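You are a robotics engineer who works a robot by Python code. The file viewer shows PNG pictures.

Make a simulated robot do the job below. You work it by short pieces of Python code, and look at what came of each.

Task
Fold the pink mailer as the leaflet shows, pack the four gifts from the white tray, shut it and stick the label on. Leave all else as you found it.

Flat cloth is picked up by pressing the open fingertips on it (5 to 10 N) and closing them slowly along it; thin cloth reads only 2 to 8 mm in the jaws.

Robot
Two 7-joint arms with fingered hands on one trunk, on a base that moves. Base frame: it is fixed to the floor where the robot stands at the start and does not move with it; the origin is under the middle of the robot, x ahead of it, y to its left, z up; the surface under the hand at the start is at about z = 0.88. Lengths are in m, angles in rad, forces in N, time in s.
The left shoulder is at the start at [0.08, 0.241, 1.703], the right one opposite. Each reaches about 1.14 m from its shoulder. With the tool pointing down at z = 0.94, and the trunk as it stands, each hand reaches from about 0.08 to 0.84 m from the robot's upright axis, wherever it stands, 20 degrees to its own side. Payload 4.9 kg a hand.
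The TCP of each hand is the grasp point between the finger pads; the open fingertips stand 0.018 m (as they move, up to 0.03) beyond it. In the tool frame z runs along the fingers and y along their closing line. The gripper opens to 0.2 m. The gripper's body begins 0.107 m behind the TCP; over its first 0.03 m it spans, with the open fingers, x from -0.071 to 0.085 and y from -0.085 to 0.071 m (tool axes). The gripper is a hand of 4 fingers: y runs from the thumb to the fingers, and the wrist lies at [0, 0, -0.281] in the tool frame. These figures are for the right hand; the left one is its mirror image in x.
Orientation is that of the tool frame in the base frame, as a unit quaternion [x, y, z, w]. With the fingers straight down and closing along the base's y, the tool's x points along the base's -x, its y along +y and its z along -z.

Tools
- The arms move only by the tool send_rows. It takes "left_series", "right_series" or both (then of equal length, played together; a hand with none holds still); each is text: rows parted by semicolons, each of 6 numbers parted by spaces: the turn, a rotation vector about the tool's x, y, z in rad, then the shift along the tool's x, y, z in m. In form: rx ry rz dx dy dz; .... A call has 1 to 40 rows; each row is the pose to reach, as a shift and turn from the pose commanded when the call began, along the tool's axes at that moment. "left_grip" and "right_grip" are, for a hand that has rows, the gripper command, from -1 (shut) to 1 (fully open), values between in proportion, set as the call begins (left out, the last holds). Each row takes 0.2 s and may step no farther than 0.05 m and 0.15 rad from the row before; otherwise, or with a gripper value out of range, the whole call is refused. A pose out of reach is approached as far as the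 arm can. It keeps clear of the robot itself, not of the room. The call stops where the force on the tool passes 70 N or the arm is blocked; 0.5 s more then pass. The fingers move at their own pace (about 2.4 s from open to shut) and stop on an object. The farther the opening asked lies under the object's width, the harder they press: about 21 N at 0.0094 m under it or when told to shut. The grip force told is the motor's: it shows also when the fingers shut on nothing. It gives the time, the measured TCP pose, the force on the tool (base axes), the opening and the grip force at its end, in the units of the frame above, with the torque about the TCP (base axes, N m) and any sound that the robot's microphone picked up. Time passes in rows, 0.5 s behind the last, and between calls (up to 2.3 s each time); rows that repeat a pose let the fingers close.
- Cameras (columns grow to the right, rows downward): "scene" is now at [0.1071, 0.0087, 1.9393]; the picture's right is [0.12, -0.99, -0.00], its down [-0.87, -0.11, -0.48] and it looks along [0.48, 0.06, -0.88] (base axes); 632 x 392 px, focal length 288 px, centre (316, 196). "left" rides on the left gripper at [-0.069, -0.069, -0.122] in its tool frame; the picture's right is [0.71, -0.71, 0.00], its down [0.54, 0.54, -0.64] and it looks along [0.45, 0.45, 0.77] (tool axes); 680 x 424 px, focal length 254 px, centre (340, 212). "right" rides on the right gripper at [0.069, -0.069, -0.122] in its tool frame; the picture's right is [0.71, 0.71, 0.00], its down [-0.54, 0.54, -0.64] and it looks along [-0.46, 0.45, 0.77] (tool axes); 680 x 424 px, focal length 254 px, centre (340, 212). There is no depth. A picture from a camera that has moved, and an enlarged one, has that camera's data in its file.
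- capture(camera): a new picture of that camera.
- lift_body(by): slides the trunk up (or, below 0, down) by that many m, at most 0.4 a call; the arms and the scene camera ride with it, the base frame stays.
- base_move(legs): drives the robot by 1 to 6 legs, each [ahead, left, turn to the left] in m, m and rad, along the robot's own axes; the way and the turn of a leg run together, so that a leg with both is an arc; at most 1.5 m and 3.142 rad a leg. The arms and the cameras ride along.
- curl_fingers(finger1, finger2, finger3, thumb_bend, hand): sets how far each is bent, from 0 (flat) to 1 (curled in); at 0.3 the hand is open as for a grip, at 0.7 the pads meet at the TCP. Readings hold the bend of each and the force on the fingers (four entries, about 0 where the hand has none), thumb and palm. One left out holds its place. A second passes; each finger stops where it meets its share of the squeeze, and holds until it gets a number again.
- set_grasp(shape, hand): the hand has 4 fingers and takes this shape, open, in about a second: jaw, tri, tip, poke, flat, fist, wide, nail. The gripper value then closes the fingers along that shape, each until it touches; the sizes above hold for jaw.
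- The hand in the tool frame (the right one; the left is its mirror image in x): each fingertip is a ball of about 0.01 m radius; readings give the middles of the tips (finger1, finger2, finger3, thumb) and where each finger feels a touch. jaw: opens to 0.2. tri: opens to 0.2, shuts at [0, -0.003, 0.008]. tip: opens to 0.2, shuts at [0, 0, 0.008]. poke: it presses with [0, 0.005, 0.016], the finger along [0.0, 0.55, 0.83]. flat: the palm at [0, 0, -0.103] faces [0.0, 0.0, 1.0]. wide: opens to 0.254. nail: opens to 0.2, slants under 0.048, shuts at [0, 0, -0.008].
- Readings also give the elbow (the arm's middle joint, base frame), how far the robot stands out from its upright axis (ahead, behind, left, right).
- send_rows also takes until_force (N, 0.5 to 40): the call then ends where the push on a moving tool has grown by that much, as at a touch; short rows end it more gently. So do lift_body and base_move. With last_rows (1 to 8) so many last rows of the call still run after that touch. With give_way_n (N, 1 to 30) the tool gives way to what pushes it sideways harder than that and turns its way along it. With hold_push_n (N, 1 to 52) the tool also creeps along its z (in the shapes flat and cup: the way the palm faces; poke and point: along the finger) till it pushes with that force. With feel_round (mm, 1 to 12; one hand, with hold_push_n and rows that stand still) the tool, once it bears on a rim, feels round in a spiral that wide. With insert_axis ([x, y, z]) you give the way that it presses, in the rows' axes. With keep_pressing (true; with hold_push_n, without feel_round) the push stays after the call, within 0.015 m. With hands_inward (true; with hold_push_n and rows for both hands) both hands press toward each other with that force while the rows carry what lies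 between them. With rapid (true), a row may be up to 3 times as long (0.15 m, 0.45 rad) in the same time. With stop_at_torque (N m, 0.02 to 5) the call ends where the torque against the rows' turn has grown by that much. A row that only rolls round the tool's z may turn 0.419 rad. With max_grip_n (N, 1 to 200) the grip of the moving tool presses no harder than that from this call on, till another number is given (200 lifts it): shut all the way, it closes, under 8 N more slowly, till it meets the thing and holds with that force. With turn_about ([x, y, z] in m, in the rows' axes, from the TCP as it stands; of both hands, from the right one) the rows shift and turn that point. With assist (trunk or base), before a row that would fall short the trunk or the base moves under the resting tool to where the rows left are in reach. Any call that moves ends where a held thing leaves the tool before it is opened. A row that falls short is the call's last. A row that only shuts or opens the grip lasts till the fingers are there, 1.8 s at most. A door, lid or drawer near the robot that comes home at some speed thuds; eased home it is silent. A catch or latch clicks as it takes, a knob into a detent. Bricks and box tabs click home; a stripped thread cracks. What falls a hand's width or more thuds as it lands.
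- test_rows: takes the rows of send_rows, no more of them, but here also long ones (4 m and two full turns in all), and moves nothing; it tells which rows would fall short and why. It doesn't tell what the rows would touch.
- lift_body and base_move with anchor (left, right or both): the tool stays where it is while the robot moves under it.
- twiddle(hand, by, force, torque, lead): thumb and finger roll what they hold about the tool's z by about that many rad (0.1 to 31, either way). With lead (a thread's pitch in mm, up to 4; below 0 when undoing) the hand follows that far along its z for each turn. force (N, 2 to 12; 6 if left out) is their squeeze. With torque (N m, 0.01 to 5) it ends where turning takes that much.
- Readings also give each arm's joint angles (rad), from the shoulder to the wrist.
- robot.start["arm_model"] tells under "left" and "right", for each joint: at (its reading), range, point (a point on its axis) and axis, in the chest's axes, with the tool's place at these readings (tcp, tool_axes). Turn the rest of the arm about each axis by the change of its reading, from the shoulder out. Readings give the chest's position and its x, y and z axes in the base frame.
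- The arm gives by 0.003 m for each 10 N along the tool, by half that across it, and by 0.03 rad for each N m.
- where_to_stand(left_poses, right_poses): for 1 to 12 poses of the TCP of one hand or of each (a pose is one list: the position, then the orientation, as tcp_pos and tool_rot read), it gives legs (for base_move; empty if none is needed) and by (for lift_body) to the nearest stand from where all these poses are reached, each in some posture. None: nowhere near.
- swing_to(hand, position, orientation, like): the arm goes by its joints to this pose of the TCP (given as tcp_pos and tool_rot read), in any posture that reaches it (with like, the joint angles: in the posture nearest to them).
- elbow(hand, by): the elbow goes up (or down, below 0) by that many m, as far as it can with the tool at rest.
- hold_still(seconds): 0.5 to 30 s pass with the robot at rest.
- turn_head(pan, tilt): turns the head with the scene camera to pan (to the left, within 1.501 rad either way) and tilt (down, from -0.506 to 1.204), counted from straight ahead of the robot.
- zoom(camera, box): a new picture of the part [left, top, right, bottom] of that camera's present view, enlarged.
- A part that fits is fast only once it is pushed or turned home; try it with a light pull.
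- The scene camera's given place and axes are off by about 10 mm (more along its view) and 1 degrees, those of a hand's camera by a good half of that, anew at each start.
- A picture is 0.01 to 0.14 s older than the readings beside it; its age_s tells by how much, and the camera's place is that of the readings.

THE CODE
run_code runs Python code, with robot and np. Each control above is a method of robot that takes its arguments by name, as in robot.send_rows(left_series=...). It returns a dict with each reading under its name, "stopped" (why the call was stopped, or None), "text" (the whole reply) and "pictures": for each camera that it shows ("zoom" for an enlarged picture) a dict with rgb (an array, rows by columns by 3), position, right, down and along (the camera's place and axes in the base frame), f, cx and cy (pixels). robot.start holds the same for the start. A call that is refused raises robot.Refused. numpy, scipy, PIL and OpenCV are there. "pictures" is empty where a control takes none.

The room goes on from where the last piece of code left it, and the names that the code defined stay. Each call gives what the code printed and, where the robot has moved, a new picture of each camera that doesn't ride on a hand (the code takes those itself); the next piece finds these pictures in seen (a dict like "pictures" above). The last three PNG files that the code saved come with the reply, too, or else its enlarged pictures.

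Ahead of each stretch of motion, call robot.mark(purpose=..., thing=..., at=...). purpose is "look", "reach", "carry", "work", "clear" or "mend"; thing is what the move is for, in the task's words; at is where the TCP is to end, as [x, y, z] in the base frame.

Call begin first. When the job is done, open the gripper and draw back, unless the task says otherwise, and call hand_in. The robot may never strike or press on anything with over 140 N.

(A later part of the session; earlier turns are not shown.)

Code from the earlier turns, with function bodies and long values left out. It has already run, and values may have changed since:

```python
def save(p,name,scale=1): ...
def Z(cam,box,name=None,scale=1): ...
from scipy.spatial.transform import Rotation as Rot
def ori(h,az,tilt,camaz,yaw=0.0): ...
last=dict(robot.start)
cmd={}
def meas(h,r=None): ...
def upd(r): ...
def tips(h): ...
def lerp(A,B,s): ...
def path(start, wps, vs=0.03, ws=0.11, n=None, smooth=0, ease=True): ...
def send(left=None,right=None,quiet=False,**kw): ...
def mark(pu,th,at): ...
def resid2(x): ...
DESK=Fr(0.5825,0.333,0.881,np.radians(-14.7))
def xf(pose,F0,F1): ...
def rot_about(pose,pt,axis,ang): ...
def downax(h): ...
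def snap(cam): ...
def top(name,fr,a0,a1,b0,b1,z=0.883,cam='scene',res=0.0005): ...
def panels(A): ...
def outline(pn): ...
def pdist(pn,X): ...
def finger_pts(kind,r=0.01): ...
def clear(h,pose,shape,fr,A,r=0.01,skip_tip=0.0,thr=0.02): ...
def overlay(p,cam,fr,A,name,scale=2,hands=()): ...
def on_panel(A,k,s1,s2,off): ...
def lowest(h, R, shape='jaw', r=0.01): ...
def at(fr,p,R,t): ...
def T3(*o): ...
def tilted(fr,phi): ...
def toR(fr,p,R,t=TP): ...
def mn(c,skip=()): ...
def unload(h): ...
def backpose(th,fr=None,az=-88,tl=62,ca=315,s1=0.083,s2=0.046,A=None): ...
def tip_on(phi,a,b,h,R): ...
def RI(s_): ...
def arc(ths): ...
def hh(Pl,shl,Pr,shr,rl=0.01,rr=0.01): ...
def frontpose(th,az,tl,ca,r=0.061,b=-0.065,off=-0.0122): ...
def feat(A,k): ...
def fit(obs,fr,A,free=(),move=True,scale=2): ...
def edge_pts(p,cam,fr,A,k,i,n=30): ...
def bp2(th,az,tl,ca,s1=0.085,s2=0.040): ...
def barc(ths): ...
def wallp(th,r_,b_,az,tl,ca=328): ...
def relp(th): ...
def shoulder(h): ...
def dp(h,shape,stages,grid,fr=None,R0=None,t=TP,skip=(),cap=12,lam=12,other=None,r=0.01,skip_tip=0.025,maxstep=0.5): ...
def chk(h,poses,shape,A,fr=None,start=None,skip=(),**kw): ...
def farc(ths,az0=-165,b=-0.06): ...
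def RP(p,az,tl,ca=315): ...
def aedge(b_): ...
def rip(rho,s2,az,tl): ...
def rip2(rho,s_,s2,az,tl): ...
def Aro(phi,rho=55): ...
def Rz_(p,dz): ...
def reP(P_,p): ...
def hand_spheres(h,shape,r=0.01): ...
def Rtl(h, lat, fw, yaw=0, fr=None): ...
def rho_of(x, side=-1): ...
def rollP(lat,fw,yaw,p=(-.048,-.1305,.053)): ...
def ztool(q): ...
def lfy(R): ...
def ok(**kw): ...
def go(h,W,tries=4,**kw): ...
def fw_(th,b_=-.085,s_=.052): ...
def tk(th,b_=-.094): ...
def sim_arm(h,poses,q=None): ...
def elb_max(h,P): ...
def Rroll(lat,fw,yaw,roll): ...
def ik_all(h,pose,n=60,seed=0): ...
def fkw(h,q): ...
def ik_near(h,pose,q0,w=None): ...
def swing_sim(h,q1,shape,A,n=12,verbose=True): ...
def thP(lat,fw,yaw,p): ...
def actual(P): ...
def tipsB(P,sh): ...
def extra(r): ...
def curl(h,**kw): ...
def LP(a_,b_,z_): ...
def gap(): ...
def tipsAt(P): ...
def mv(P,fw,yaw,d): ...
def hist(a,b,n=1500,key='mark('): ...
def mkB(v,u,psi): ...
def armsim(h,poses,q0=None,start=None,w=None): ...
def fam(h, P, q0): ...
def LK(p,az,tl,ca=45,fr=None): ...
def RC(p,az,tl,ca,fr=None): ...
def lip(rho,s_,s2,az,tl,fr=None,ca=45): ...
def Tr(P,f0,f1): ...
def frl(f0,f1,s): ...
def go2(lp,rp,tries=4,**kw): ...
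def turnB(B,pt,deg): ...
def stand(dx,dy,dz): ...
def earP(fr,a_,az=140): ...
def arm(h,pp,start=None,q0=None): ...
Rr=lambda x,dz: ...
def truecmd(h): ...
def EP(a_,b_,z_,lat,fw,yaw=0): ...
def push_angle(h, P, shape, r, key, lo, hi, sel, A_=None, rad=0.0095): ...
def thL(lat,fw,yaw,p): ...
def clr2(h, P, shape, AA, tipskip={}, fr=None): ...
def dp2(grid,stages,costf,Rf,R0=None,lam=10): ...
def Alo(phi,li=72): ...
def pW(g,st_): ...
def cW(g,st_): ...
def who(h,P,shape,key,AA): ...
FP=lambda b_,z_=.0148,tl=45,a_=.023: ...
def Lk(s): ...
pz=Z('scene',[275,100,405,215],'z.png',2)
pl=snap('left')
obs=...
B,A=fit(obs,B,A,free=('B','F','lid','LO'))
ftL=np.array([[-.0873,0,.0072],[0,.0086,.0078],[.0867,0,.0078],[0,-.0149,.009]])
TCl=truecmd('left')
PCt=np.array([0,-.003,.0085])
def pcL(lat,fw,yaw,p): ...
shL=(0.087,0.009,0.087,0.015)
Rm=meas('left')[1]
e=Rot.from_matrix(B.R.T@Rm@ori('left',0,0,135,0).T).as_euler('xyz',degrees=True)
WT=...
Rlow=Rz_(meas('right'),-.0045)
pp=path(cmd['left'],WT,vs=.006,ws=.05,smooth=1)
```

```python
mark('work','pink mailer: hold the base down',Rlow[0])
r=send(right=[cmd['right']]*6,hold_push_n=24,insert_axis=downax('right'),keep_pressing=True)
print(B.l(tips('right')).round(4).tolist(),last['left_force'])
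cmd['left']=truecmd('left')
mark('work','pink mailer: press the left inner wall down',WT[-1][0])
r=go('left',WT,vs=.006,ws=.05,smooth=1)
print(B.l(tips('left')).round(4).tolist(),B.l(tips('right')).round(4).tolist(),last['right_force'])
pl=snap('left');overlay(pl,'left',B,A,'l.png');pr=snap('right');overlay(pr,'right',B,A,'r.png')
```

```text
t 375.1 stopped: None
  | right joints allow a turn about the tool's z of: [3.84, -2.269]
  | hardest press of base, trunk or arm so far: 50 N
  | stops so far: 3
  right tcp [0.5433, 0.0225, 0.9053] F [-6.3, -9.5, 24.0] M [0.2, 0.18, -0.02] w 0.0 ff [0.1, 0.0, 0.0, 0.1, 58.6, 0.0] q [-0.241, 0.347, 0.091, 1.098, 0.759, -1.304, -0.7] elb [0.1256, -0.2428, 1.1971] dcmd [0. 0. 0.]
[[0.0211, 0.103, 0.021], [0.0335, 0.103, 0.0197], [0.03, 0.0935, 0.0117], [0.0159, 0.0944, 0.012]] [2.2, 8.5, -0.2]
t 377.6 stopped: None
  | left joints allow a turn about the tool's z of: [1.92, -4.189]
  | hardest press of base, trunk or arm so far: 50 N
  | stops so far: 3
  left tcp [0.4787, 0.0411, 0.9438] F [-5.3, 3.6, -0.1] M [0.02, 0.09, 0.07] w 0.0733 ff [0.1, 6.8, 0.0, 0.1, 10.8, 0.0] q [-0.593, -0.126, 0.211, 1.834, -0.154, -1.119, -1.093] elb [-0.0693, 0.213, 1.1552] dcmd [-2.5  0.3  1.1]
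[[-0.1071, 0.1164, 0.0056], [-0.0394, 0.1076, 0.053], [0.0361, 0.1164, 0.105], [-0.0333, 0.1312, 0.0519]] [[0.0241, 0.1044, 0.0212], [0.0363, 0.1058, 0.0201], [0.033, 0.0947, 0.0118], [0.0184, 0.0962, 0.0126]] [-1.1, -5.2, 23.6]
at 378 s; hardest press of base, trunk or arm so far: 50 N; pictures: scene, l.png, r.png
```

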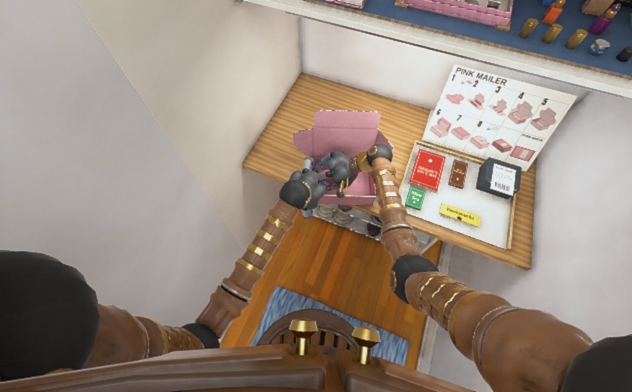

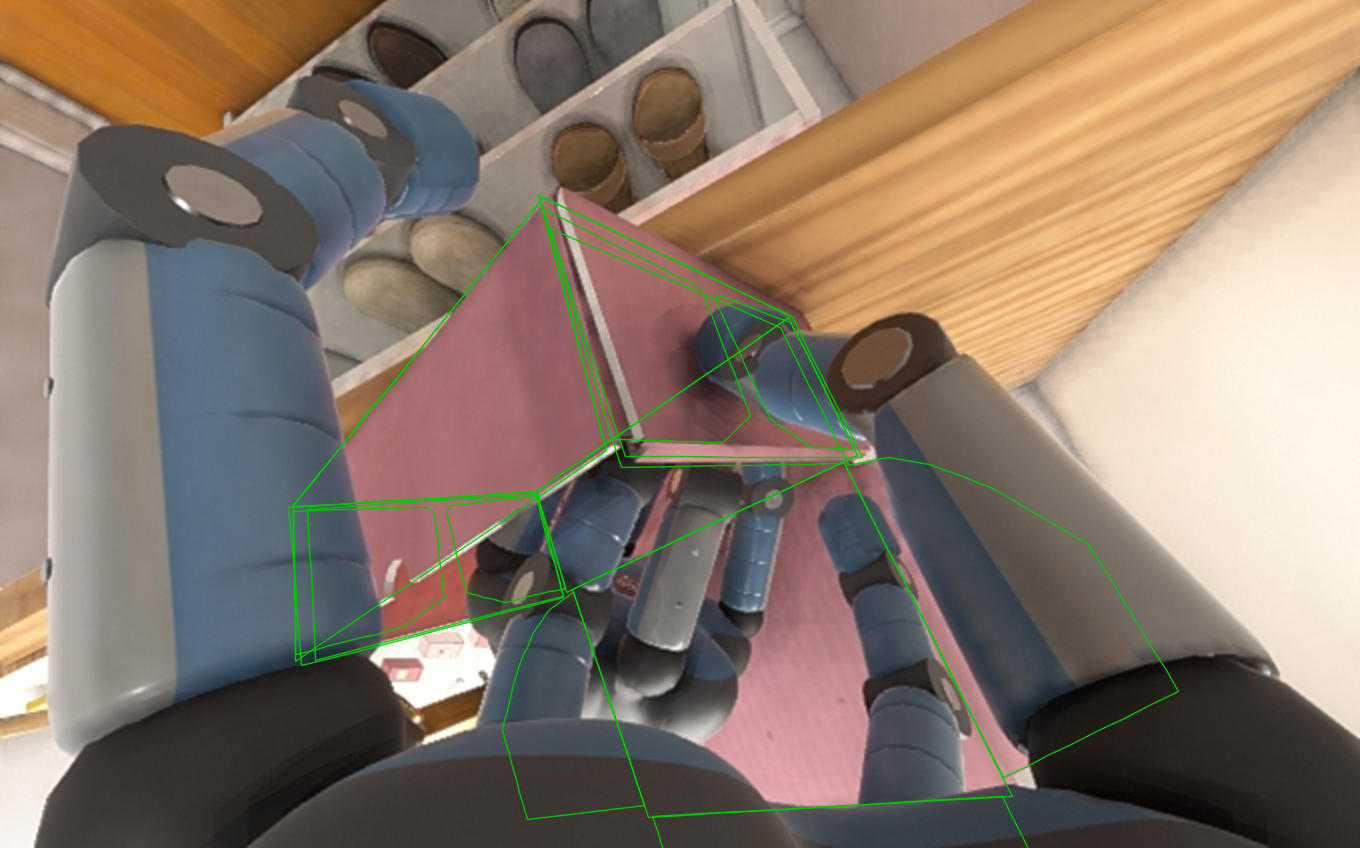

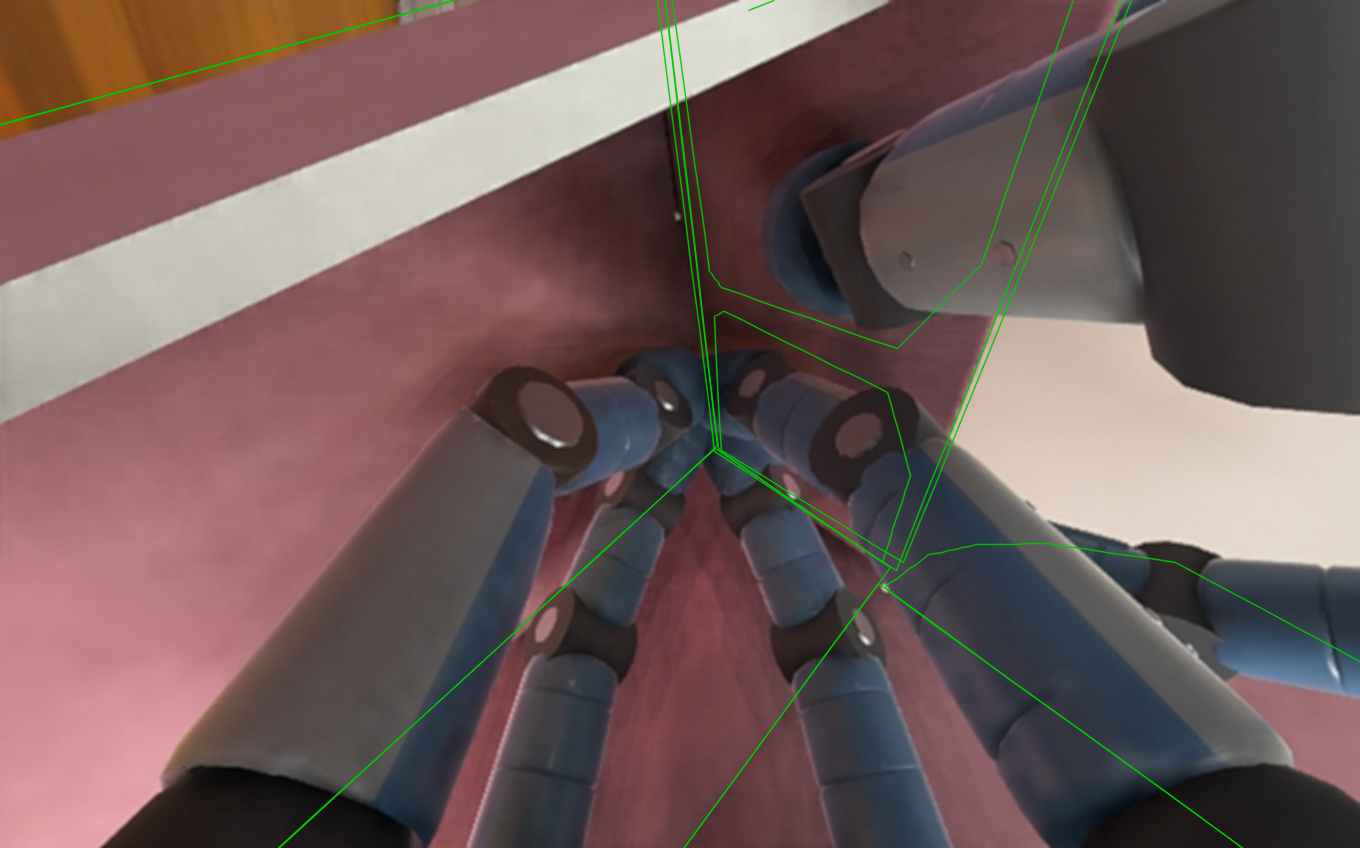

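```python
P0=cmd['left'];pt=tips('left')[[1,3]].mean(0)
def dn(d):
    P=rot_about(P0,pt,[0,0,1],np.radians(3*min(1,d/.012)));return (P[0]+B.R@np.array([0,.07*d,-d]),P[1])
ds=[.004,.008,.012,.016,.019,.022,.025,.028,.031]
mark('work','pink mailer: press the left inner wall down',dn(.031)[0])
r=send(left=[dn(d) for d in ds],until_force=24)
print(extra(r));print(B.l(tips('left')).round(4),last['right_force'],last.get('left_touch'))
Z('left',[270,120,470,300],'l.png',2);Z('right',[250,40,570,340],'r.png',2)
```

```text
t 379.9 stopped: None
  | left joints allow a turn about the tool's z of: [2.094, -4.014]
  | hardest press of base, trunk or arm so far: 50 N
  | stops so far: 3
  left tcp [0.4799, 0.0412, 0.9222] F [-2.9, -1.0, 15.5] M [0.17, -0.51, 0.02] w 0.0734 ff [0.1, 9.4, 6.5, 0.1, 9.9, 0.0] q [-0.597, -0.131, 0.19, 1.773, -0.22, -1.038, -1.002] elb [-0.0689, 0.212, 1.1534] dcmd [-1.2 -1.7 10.5]
[]
[[-0.1038  0.1136 -0.0182]
 [-0.0331  0.1088  0.0355]
 [ 0.0389  0.1188  0.0876]
 [-0.0313  0.1312  0.0298]] [-1.2, -3.1, 22.6] [None, [0.001, 0.0002, 0.0059], [0.0849, 0.001, 0.0139], [-0.0003, -0.0098, 0.0099]]
at 380 s; hardest press of base, trunk or arm so far: 50 N; pictures: scene, l.png, r.png
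```

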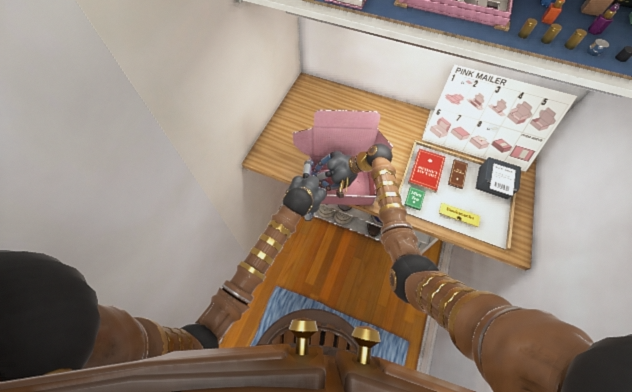

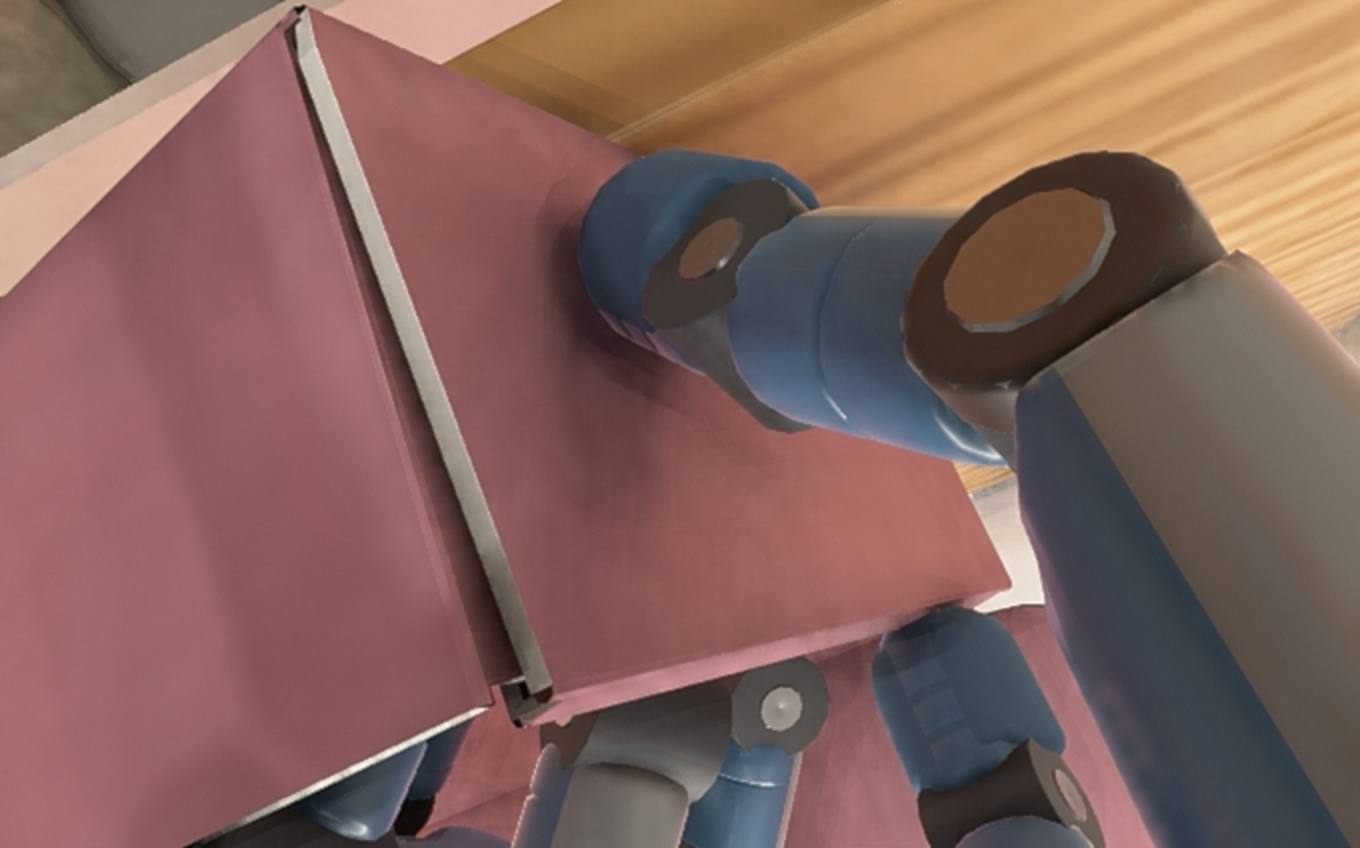

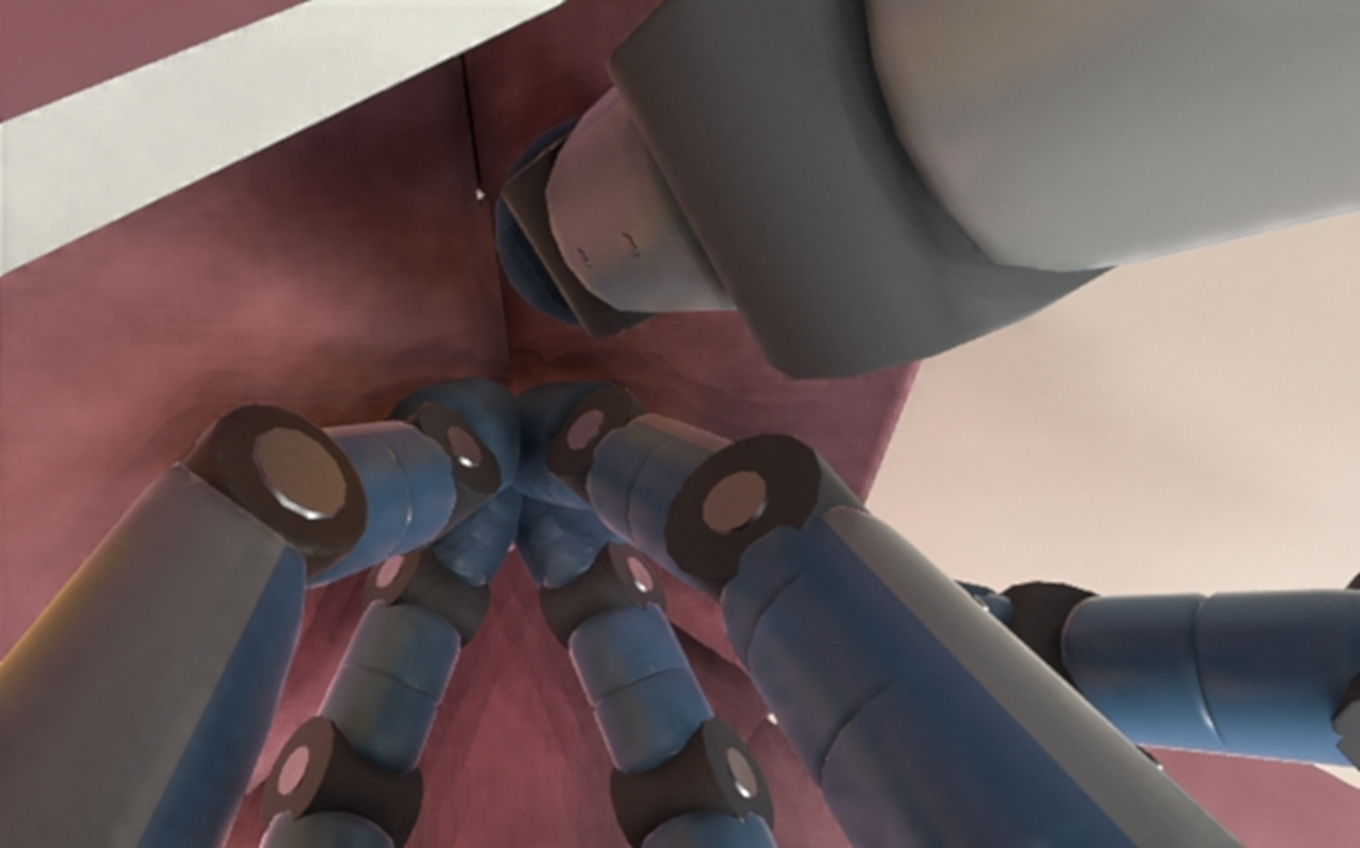

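```python
r=send(left=[dn(d) for d in (.033,.035,.037,.038)],until_force=12)
print(extra(r));print(B.l(tips('left')).round(4),last['right_force'],last.get('left_touch'))
Z('left',[270,120,470,300],'l.png',2);Z('right',[250,40,570,340],'r.png',2)
```

```text
t 381.2 stopped: None
  | left joints allow a turn about the tool's z of: [2.094, -4.014]
  | hardest press of base, trunk or arm so far: 50 N
  | stops so far: 3
  left tcp [0.482, 0.0392, 0.9183] F [-3.0, -2.5, 22.1] M [-0.13, -1.04, 0.02] w 0.0742 ff [0.0, 12.3, 13.7, 0.0, 3.0, 0.0] q [-0.595, -0.134, 0.188, 1.761, -0.223, -1.004, -0.991] elb [-0.0727, 0.217, 1.1542] dcmd [ 0.9 -4.2 13.6]
[]
[[-0.1011  0.1108 -0.023 ]
 [-0.0319  0.1087  0.033 ]
 [ 0.041   0.1195  0.0859]
 [-0.0315  0.1334  0.0283]] [-1.1, -2.9, 24.2] [None, [0.0024, -0.0009, 0.0054], [0.0874, -0.0008, 0.0113], [0.0002, -0.0117, 0.0083]]
at 381 s; hardest press of base, trunk or arm so far: 50 N; pictures: scene, l.png, r.png
```

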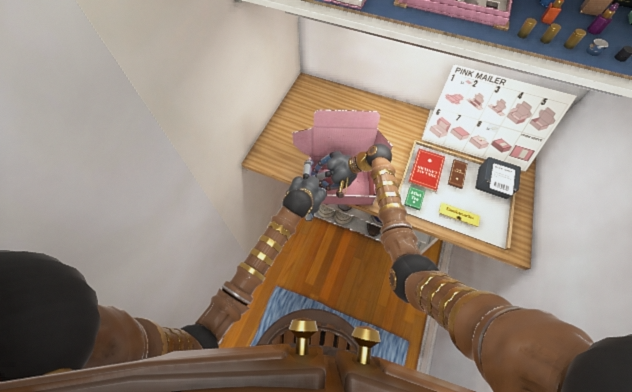

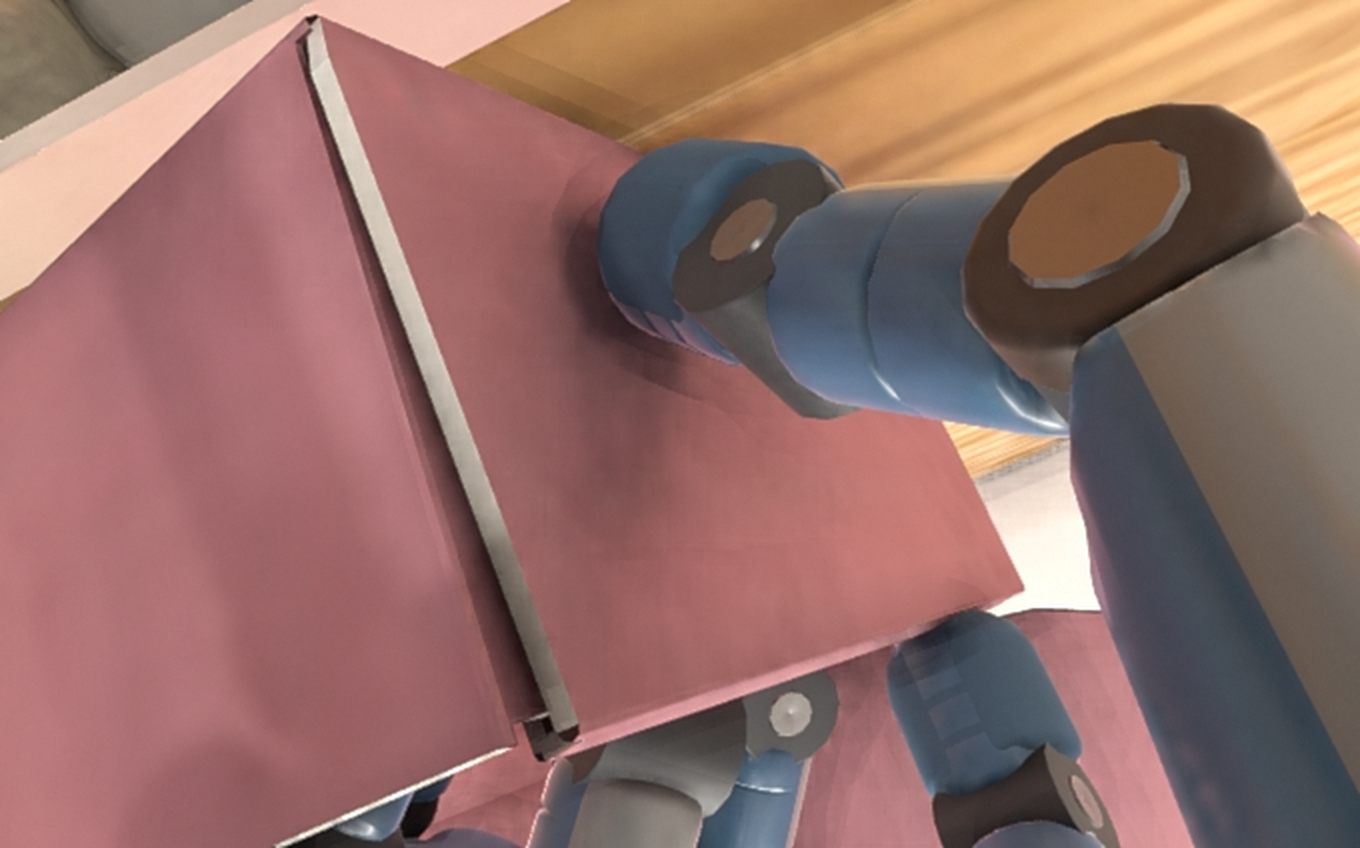

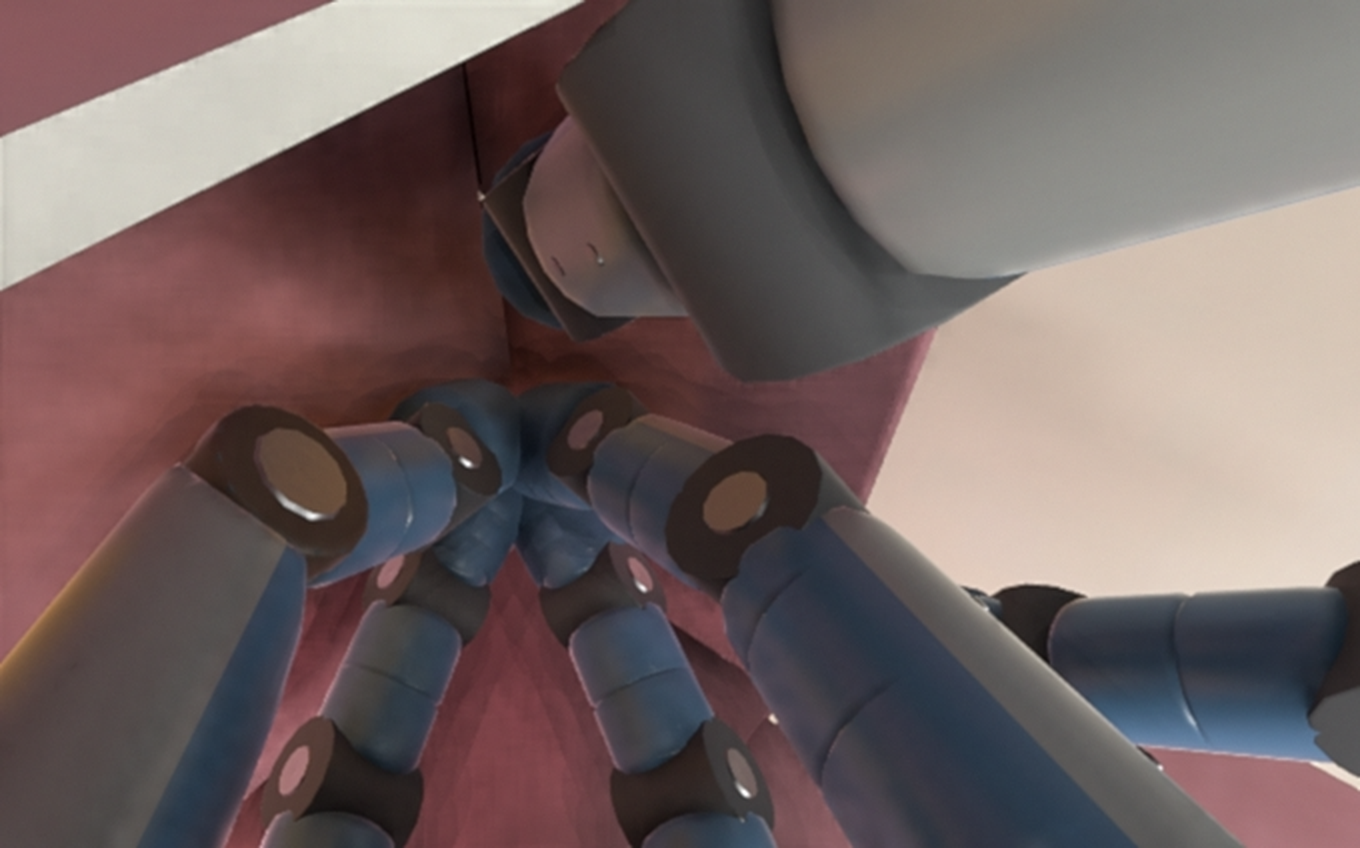

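```python
print({k:v for k,v in last.items() if 'hear' in k or 'sound' in k})
LOG=[]
_upd0=upd
def upd(r):
    for l in r['text'].split('\n'):
        if l.startswith('heard') or 'leant' in l:LOG.append((r.get('time'),l));print('   >>',r.get('time'),l)
    return _upd0(r)
Z('right',[320,40,420,190],'r.png',2);Z('left',[330,240,440,300],'l.png',2)
```

```text
{'heard': 'click, click'}
at 381 s; hardest press of base, trunk or arm so far: 50 N; pictures: r.png, l.png
```

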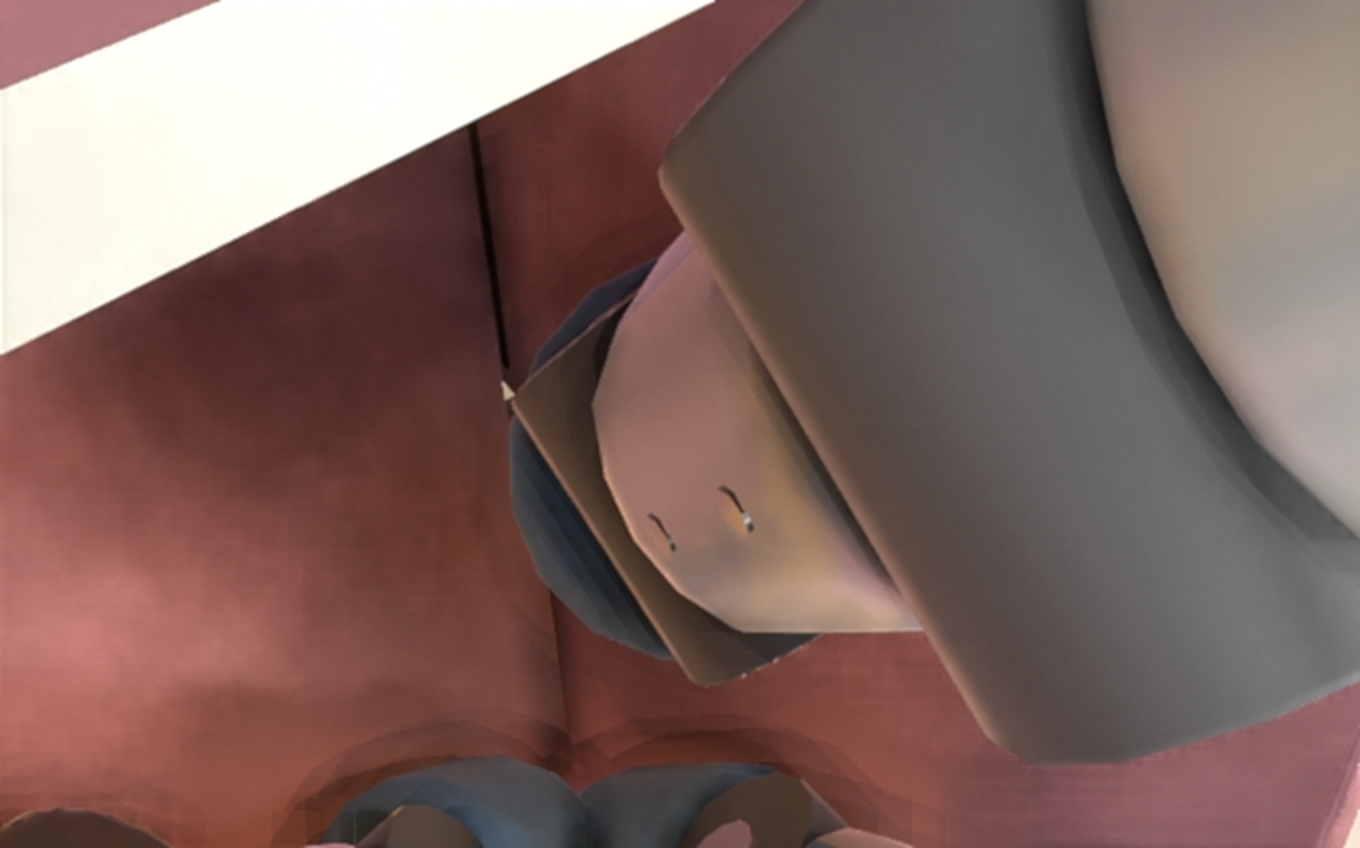

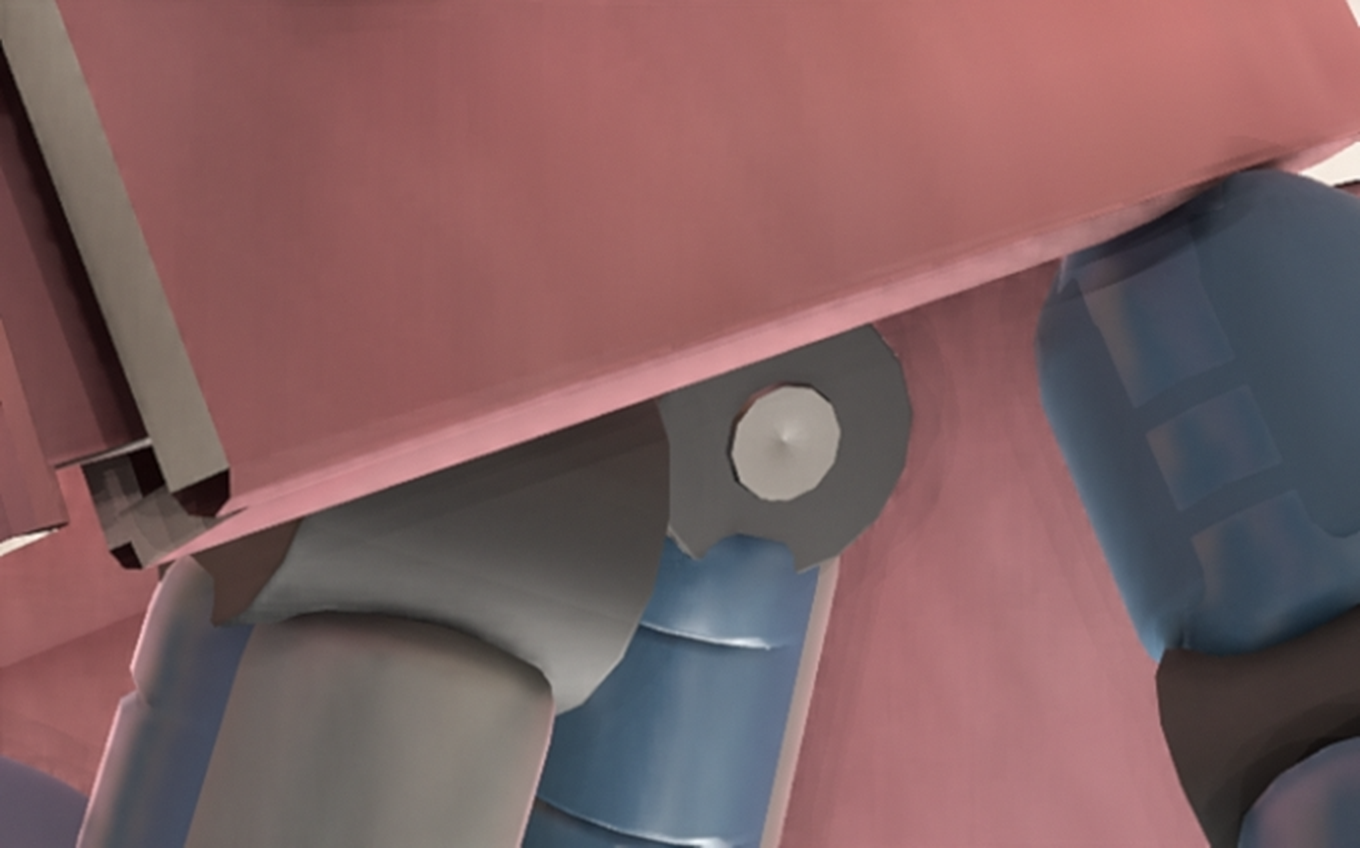

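```python
mark('clear','pink mailer: left wall',cmd['left'][0])
r=curl('left',finger2=0.645,thumb_bend=0.655)
print(last['left_fingertips'],B.l(tips('left')).round(4),last['right_force'])
Z('right',[320,40,420,190],'r.png',2)
```

```text
382.2 None [0.39, 0.68, 0.37, 0.65] [0.1, 5.4, 14.0, 0.0, 0.0, 0.0] [-2.1, 1.3, 18.6] [[-0.0343, 0.1021, 0.0297], [-0.0319, 0.1404, 0.0258]] []
[[-0.0873, 0.0002, 0.0072], [-0.0014, 0.0151, 0.0066], [0.093, -0.0008, 0.0058], [-0.0003, -0.0235, 0.0073]] [[-0.1014  0.1133 -0.0248]
 [-0.0343  0.1021  0.0297]
 [ 0.0403  0.1218  0.0864]
 [-0.0319  0.1404  0.0258]] [-2.5, -3.8, 25.2]
at 382 s; hardest press of base, trunk or arm so far: 50 N; pictures: scene, r.png
```

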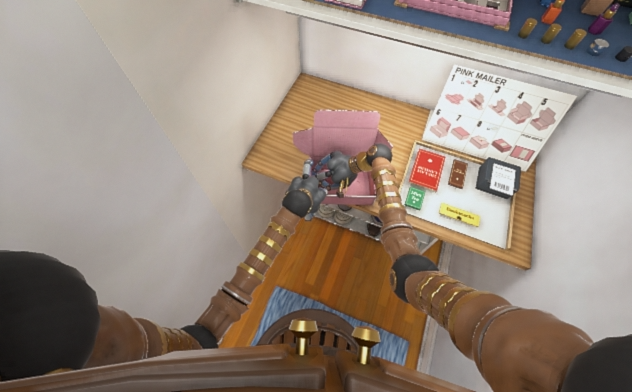

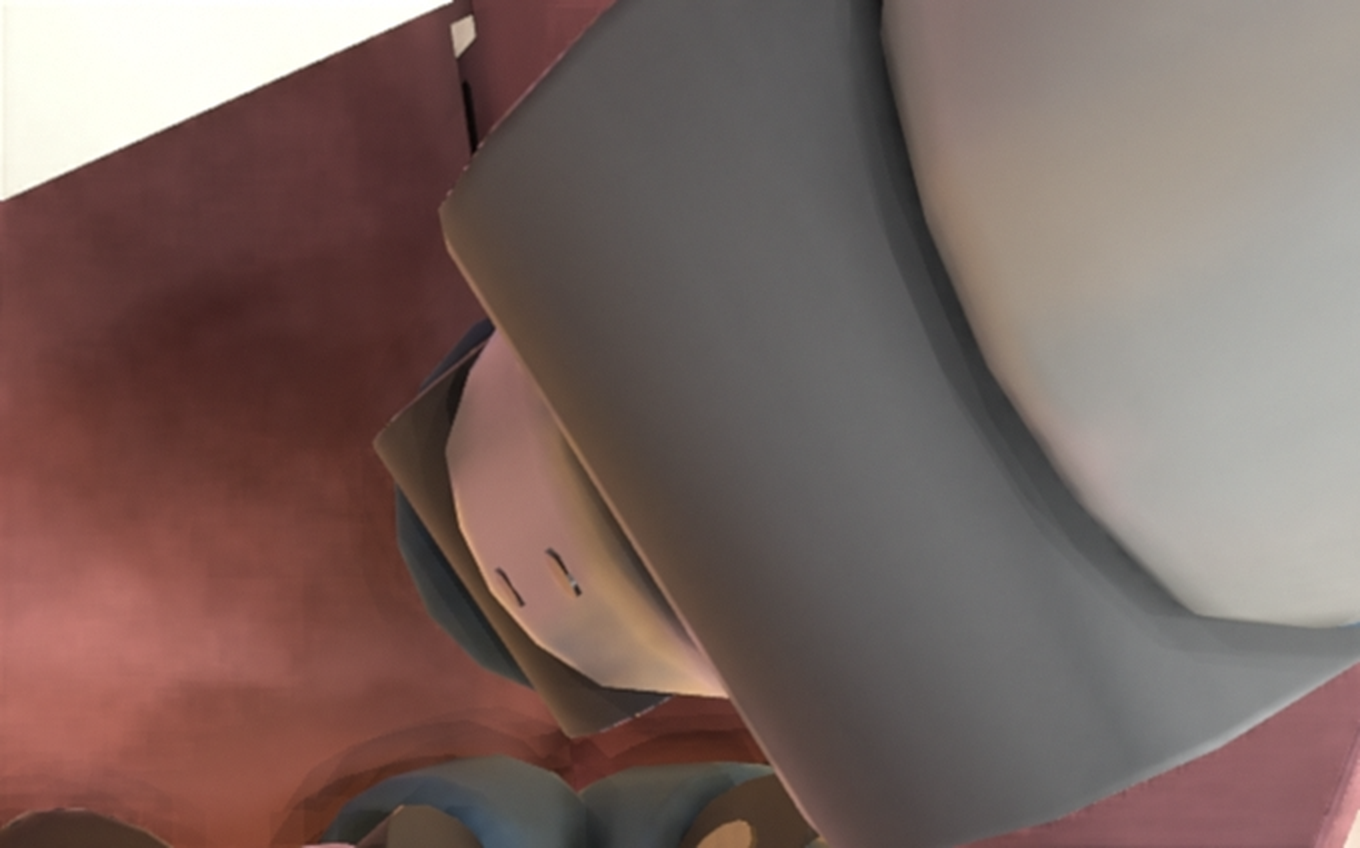

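```python
cmd['left']=truecmd('left');cmd['right']=truecmd('right');ML=meas('left');MR=meas('right')
shL=(0.087,0.023,0.087,0.023)
sft=lambda P,d:(P[0]+B.R@np.array(d,float),P[1])
park=toR(DESK,(-.06,-.17,.17),ori('left',165,28,150,DESK.yaw))
WL=[sft(ML,(-.001,.003,.012)),sft(ML,(-.014,.005,.05)),sft(ML,(-.035,.018,.092)),park]
lp=path(cmd['left'],WL,vs=.017,smooth=1);print(len(lp))
B4=mkB(.113,.395,10)
R1=sft(lerp(MR,cmd['right'],.22),(0,-.003,0));R2=Tr(R1,B,B4)
ss=(1-np.cos(np.linspace(0,np.pi,11)[1:]))/2
rp=[cmd['right']]*5+path(cmd['right'],[R1],n=2)+[lerp(R1,R2,s_) for s_ in ss]
n=max(len(lp),len(rp));lp+=[lp[-1]]*(n-len(lp));rp+=[rp[-1]]*(n-len(rp))
for a,b in zip(lp,rp):print({k:v for k,v in clr2('left',a,shL,A).items() if v<12 or k=='lwall'},hh(a,shL,b,'jaw'),end='|')
print();arm('left',lp);arm('right',rp);print(DESK.l(R2[0]),ok(left=lp,right=rp))
```

```text
17
{'F': -5, 'FL': 9, 'BL': -6, 'LO': -10, 'LI': -4} 11|{'F': 2, 'FL': 8, 'BL': 6, 'LO': 0, 'LI': 2} 8|{'F': 9, 'FL': 7, 'LO': 9, 'LI': 3} 3|{'FL': 6, 'LO': 8, 'LI': 2} 5|{'FL': 7, 'LO': 7, 'LI': 1} 13|{'LI': 9} 25|{} 37|{} 48|{} 61|{} 76|{} 93|{} 110|{} 128|{} 145|{} 161|{} 174|{} 182|
left err 0.0000 j6 -1.63 -1.05 j7 -1.62 -1.01 j5 -0.21 0.29 j4min 1.82 elb x> 0.04 |y|> 0.25 u [0.27 0.28] wrist x> 0.42 wrist u [0.13 0.34]
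right err 0.0000 j6 -1.25 -1.13 j7 -0.7 -0.66 j5 0.74 0.76 j4min 0.86 elb x> 0.28 |y|> 0.19 u [0.65 0.67] wrist x> 0.68 wrist u [0.5  0.51]
[ 0.12124112 -0.30076248  0.0207635 ] every row is in reach
at 382 s; hardest press of base, trunk or arm so far: 50 N; pictures: scene
```

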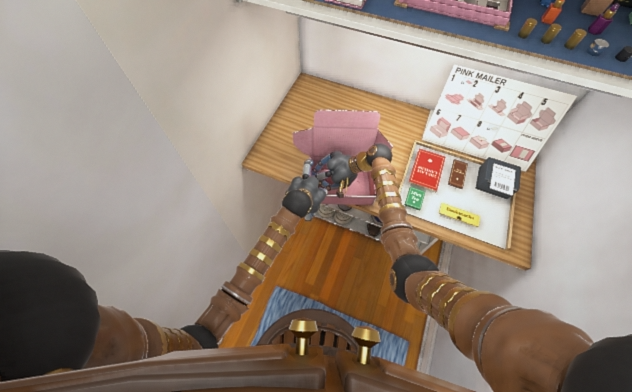

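```python
import inspect
for P in lp: print('L',B.l(P[0]).round(3),DESK.l(P[0]).round(3))
for P in rp: print('R',B.l(P[0]).round(3),DESK.l(P[0]).round(3))
print(cmd['left'][0]-meas('left')[0],cmd['right'][0]-meas('right')[0])
p=snap('scene');save(p,'s.png',2)
Z('scene',[275,100,405,215],'z.png')
save(snap('left'),'l.png',1.5)
```

```text
L [-0.037  0.12   0.032] [-0.025 -0.306  0.033]
L [-0.039  0.121  0.045] [-0.027 -0.306  0.047]
L [-0.043  0.122  0.061] [-0.031 -0.306  0.062]
L [-0.048  0.123  0.076] [-0.036 -0.307  0.077]
L [-0.054  0.125  0.09 ] [-0.043 -0.307  0.092]
L [-0.061  0.129  0.104] [-0.05  -0.305  0.106]
L [-0.067  0.134  0.117] [-0.058 -0.302  0.119]
L [-0.068  0.143  0.127] [-0.062 -0.295  0.129]
L [-0.064  0.156  0.134] [-0.063 -0.281  0.136]
L [-0.059  0.17   0.14 ] [-0.063 -0.266  0.141]
L [-0.054  0.184  0.145] [-0.063 -0.251  0.147]
L [-0.049  0.198  0.151] [-0.063 -0.236  0.152]
L [-0.044  0.213  0.156] [-0.063 -0.221  0.158]
L [-0.038  0.227  0.162] [-0.063 -0.206  0.163]
L [-0.033  0.241  0.167] [-0.064 -0.191  0.169]
L [-0.029  0.253  0.172] [-0.064 -0.178  0.174]
L [-0.026  0.261  0.176] [-0.064 -0.169  0.177]
R [0.023 0.097 0.009] [ 0.04  -0.306  0.011]
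R [0.023 0.097 0.009] [ 0.04  -0.306  0.011]
R [0.023 0.097 0.009] [ 0.04  -0.306  0.011]
R [0.023 0.097 0.009] [ 0.04  -0.306  0.011]
R [0.023 0.097 0.009] [ 0.04  -0.306  0.011]
R [0.024 0.094 0.014] [ 0.041 -0.309  0.016]
R [0.024 0.091 0.019] [ 0.043 -0.311  0.021]
R [0.026 0.091 0.019] [ 0.045 -0.311  0.021]
R [0.032 0.09  0.019] [ 0.05  -0.31   0.021]
R [0.04  0.088 0.019] [ 0.059 -0.309  0.021]
R [0.051 0.085 0.019] [ 0.07  -0.307  0.021]
R [0.063 0.082 0.019] [ 0.082 -0.306  0.021]
R [0.075 0.08  0.019] [ 0.094 -0.304  0.021]
R [0.086 0.077 0.019] [ 0.105 -0.303  0.021]
R [0.094 0.075 0.019] [ 0.114 -0.302  0.021]
R [0.1   0.074 0.019] [ 0.119 -0.301  0.021]
R [0.102 0.073 0.019] [ 0.121 -0.301  0.021]
[-0.00033836  0.00106149 -0.01205124] [-0.00210509  0.00283258 -0.01289317]
at 382 s; hardest press of base, trunk or arm so far: 50 N; pictures: s.png, z.png, l.png
```

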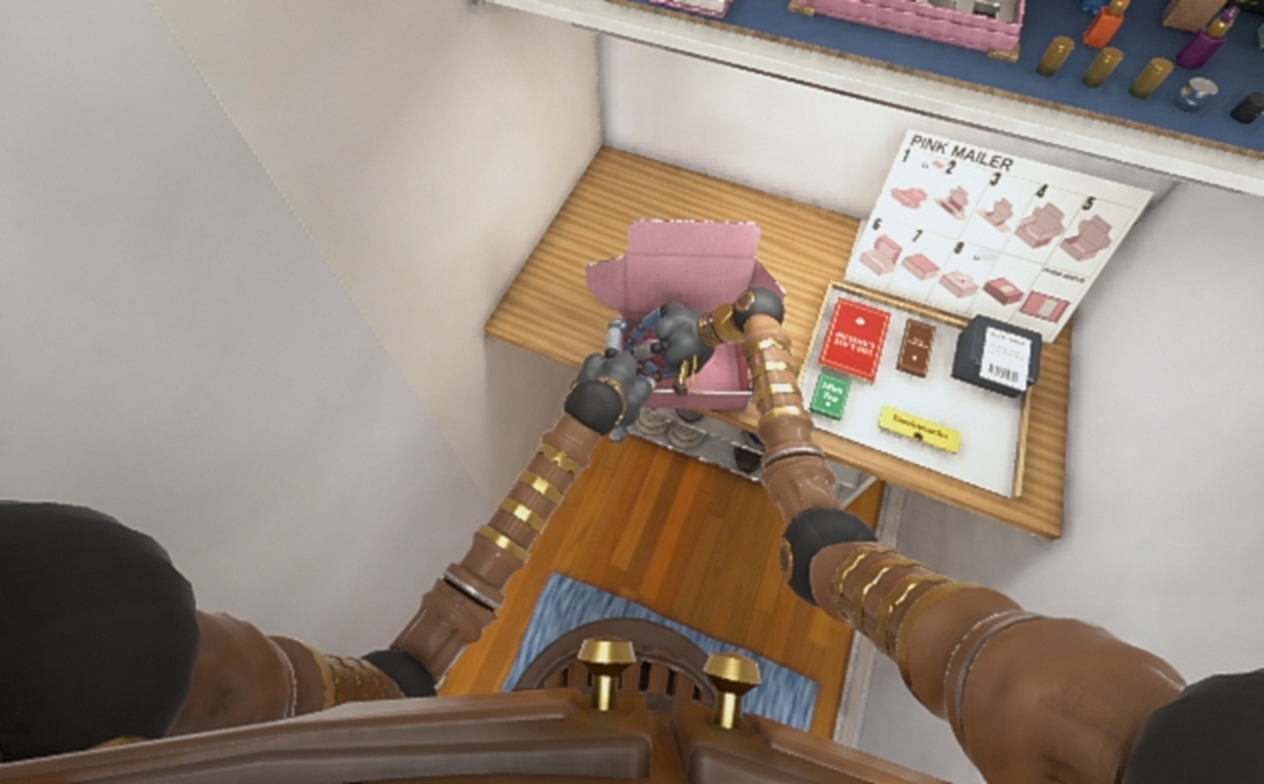

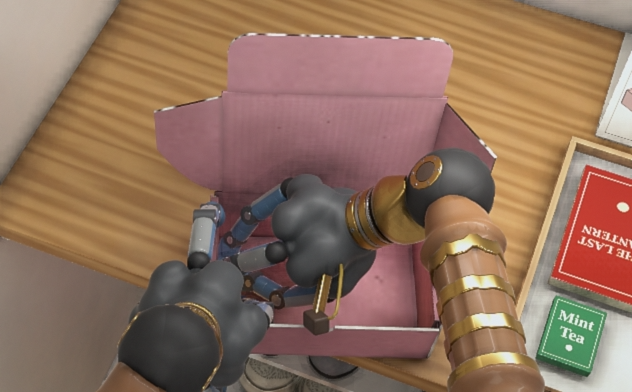

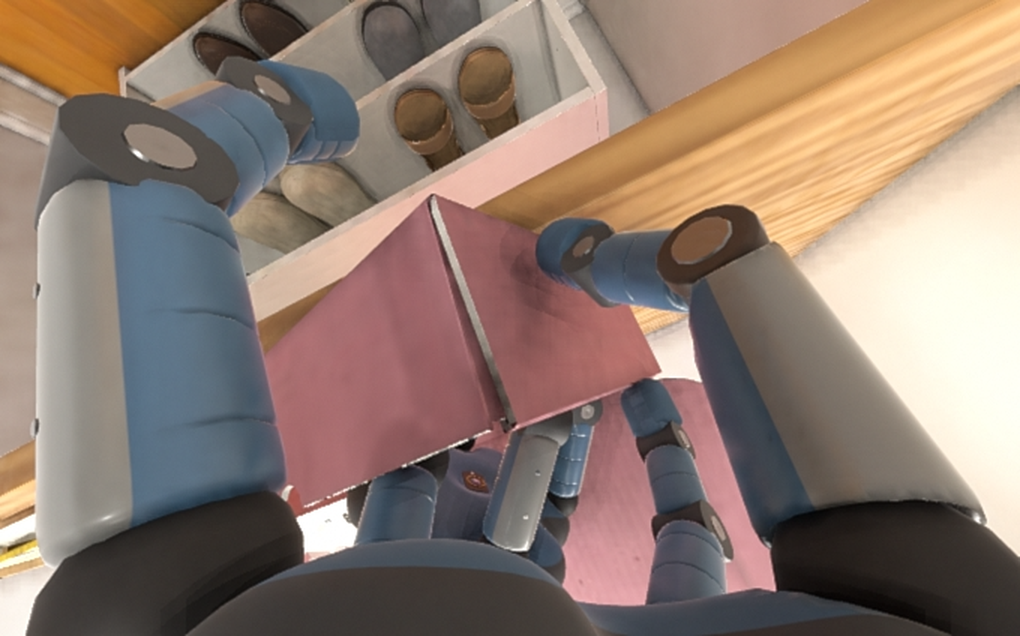

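```python
for r_ in (0.01,0.035,0.0625,0.0875,0.11):
    f=finger_pts('jaw',r_);print(r_,(f[::3]*1000).round().astype(int).tolist())
pg=Z('scene',[395,130,535,260],'z.png',1.6);print(pg['rgb'].shape)
```

```text
0.01 [[55, -135, 14], [53, -104, 14], [51, -72, 14], [50, -51, 12], [33, -26, 12], [23, -12, 12], [10, 8, 12]]
0.035 [[55, -135, 14], [61, -104, 14], [66, -74, 14], [70, -53, 12], [55, -27, 12], [46, -12, 12], [35, 8, 12]]
0.0625 [[55, -135, 14], [66, -105, 14], [77, -75, 14], [84, -55, 12], [77, -27, 12], [72, -12, 12], [62, 8, 12]]
0.0875 [[55, -135, 14], [69, -106, 14], [82, -77, 14], [91, -57, 12], [92, -28, 12], [91, -12, 12], [88, 8, 12]]
0.11 [[55, -135, 14], [70, -107, 14], [84, -78, 14], [94, -59, 12], [104, -28, 12], [108, -12, 12], [110, 8, 12]]
(392, 632, 3)
at 382 s; hardest press of base, trunk or arm so far: 50 N; pictures: z.png
```

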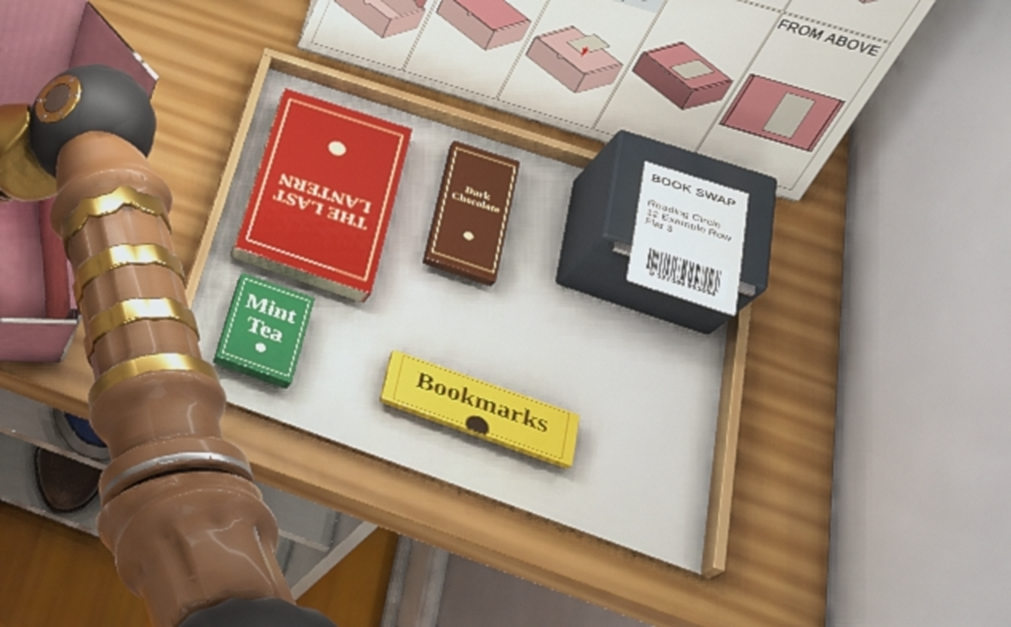

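```python
pg1=Z('scene',[392,143,484,200],'g1.png',2)
pg2=Z('scene',[396,178,488,235],'g2.png',2)
pg3=Z('scene',[455,140,547,205],'g3.png',2)
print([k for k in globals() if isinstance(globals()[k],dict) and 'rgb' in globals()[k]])
```

```text
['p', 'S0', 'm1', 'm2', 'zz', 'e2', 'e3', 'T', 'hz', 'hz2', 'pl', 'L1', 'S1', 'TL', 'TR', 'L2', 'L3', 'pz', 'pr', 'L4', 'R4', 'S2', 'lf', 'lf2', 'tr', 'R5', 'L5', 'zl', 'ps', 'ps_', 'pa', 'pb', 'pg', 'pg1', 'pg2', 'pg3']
at 382 s; hardest press of base, trunk or arm so far: 50 N; pictures: g1.png, g2.png, g3.png
```

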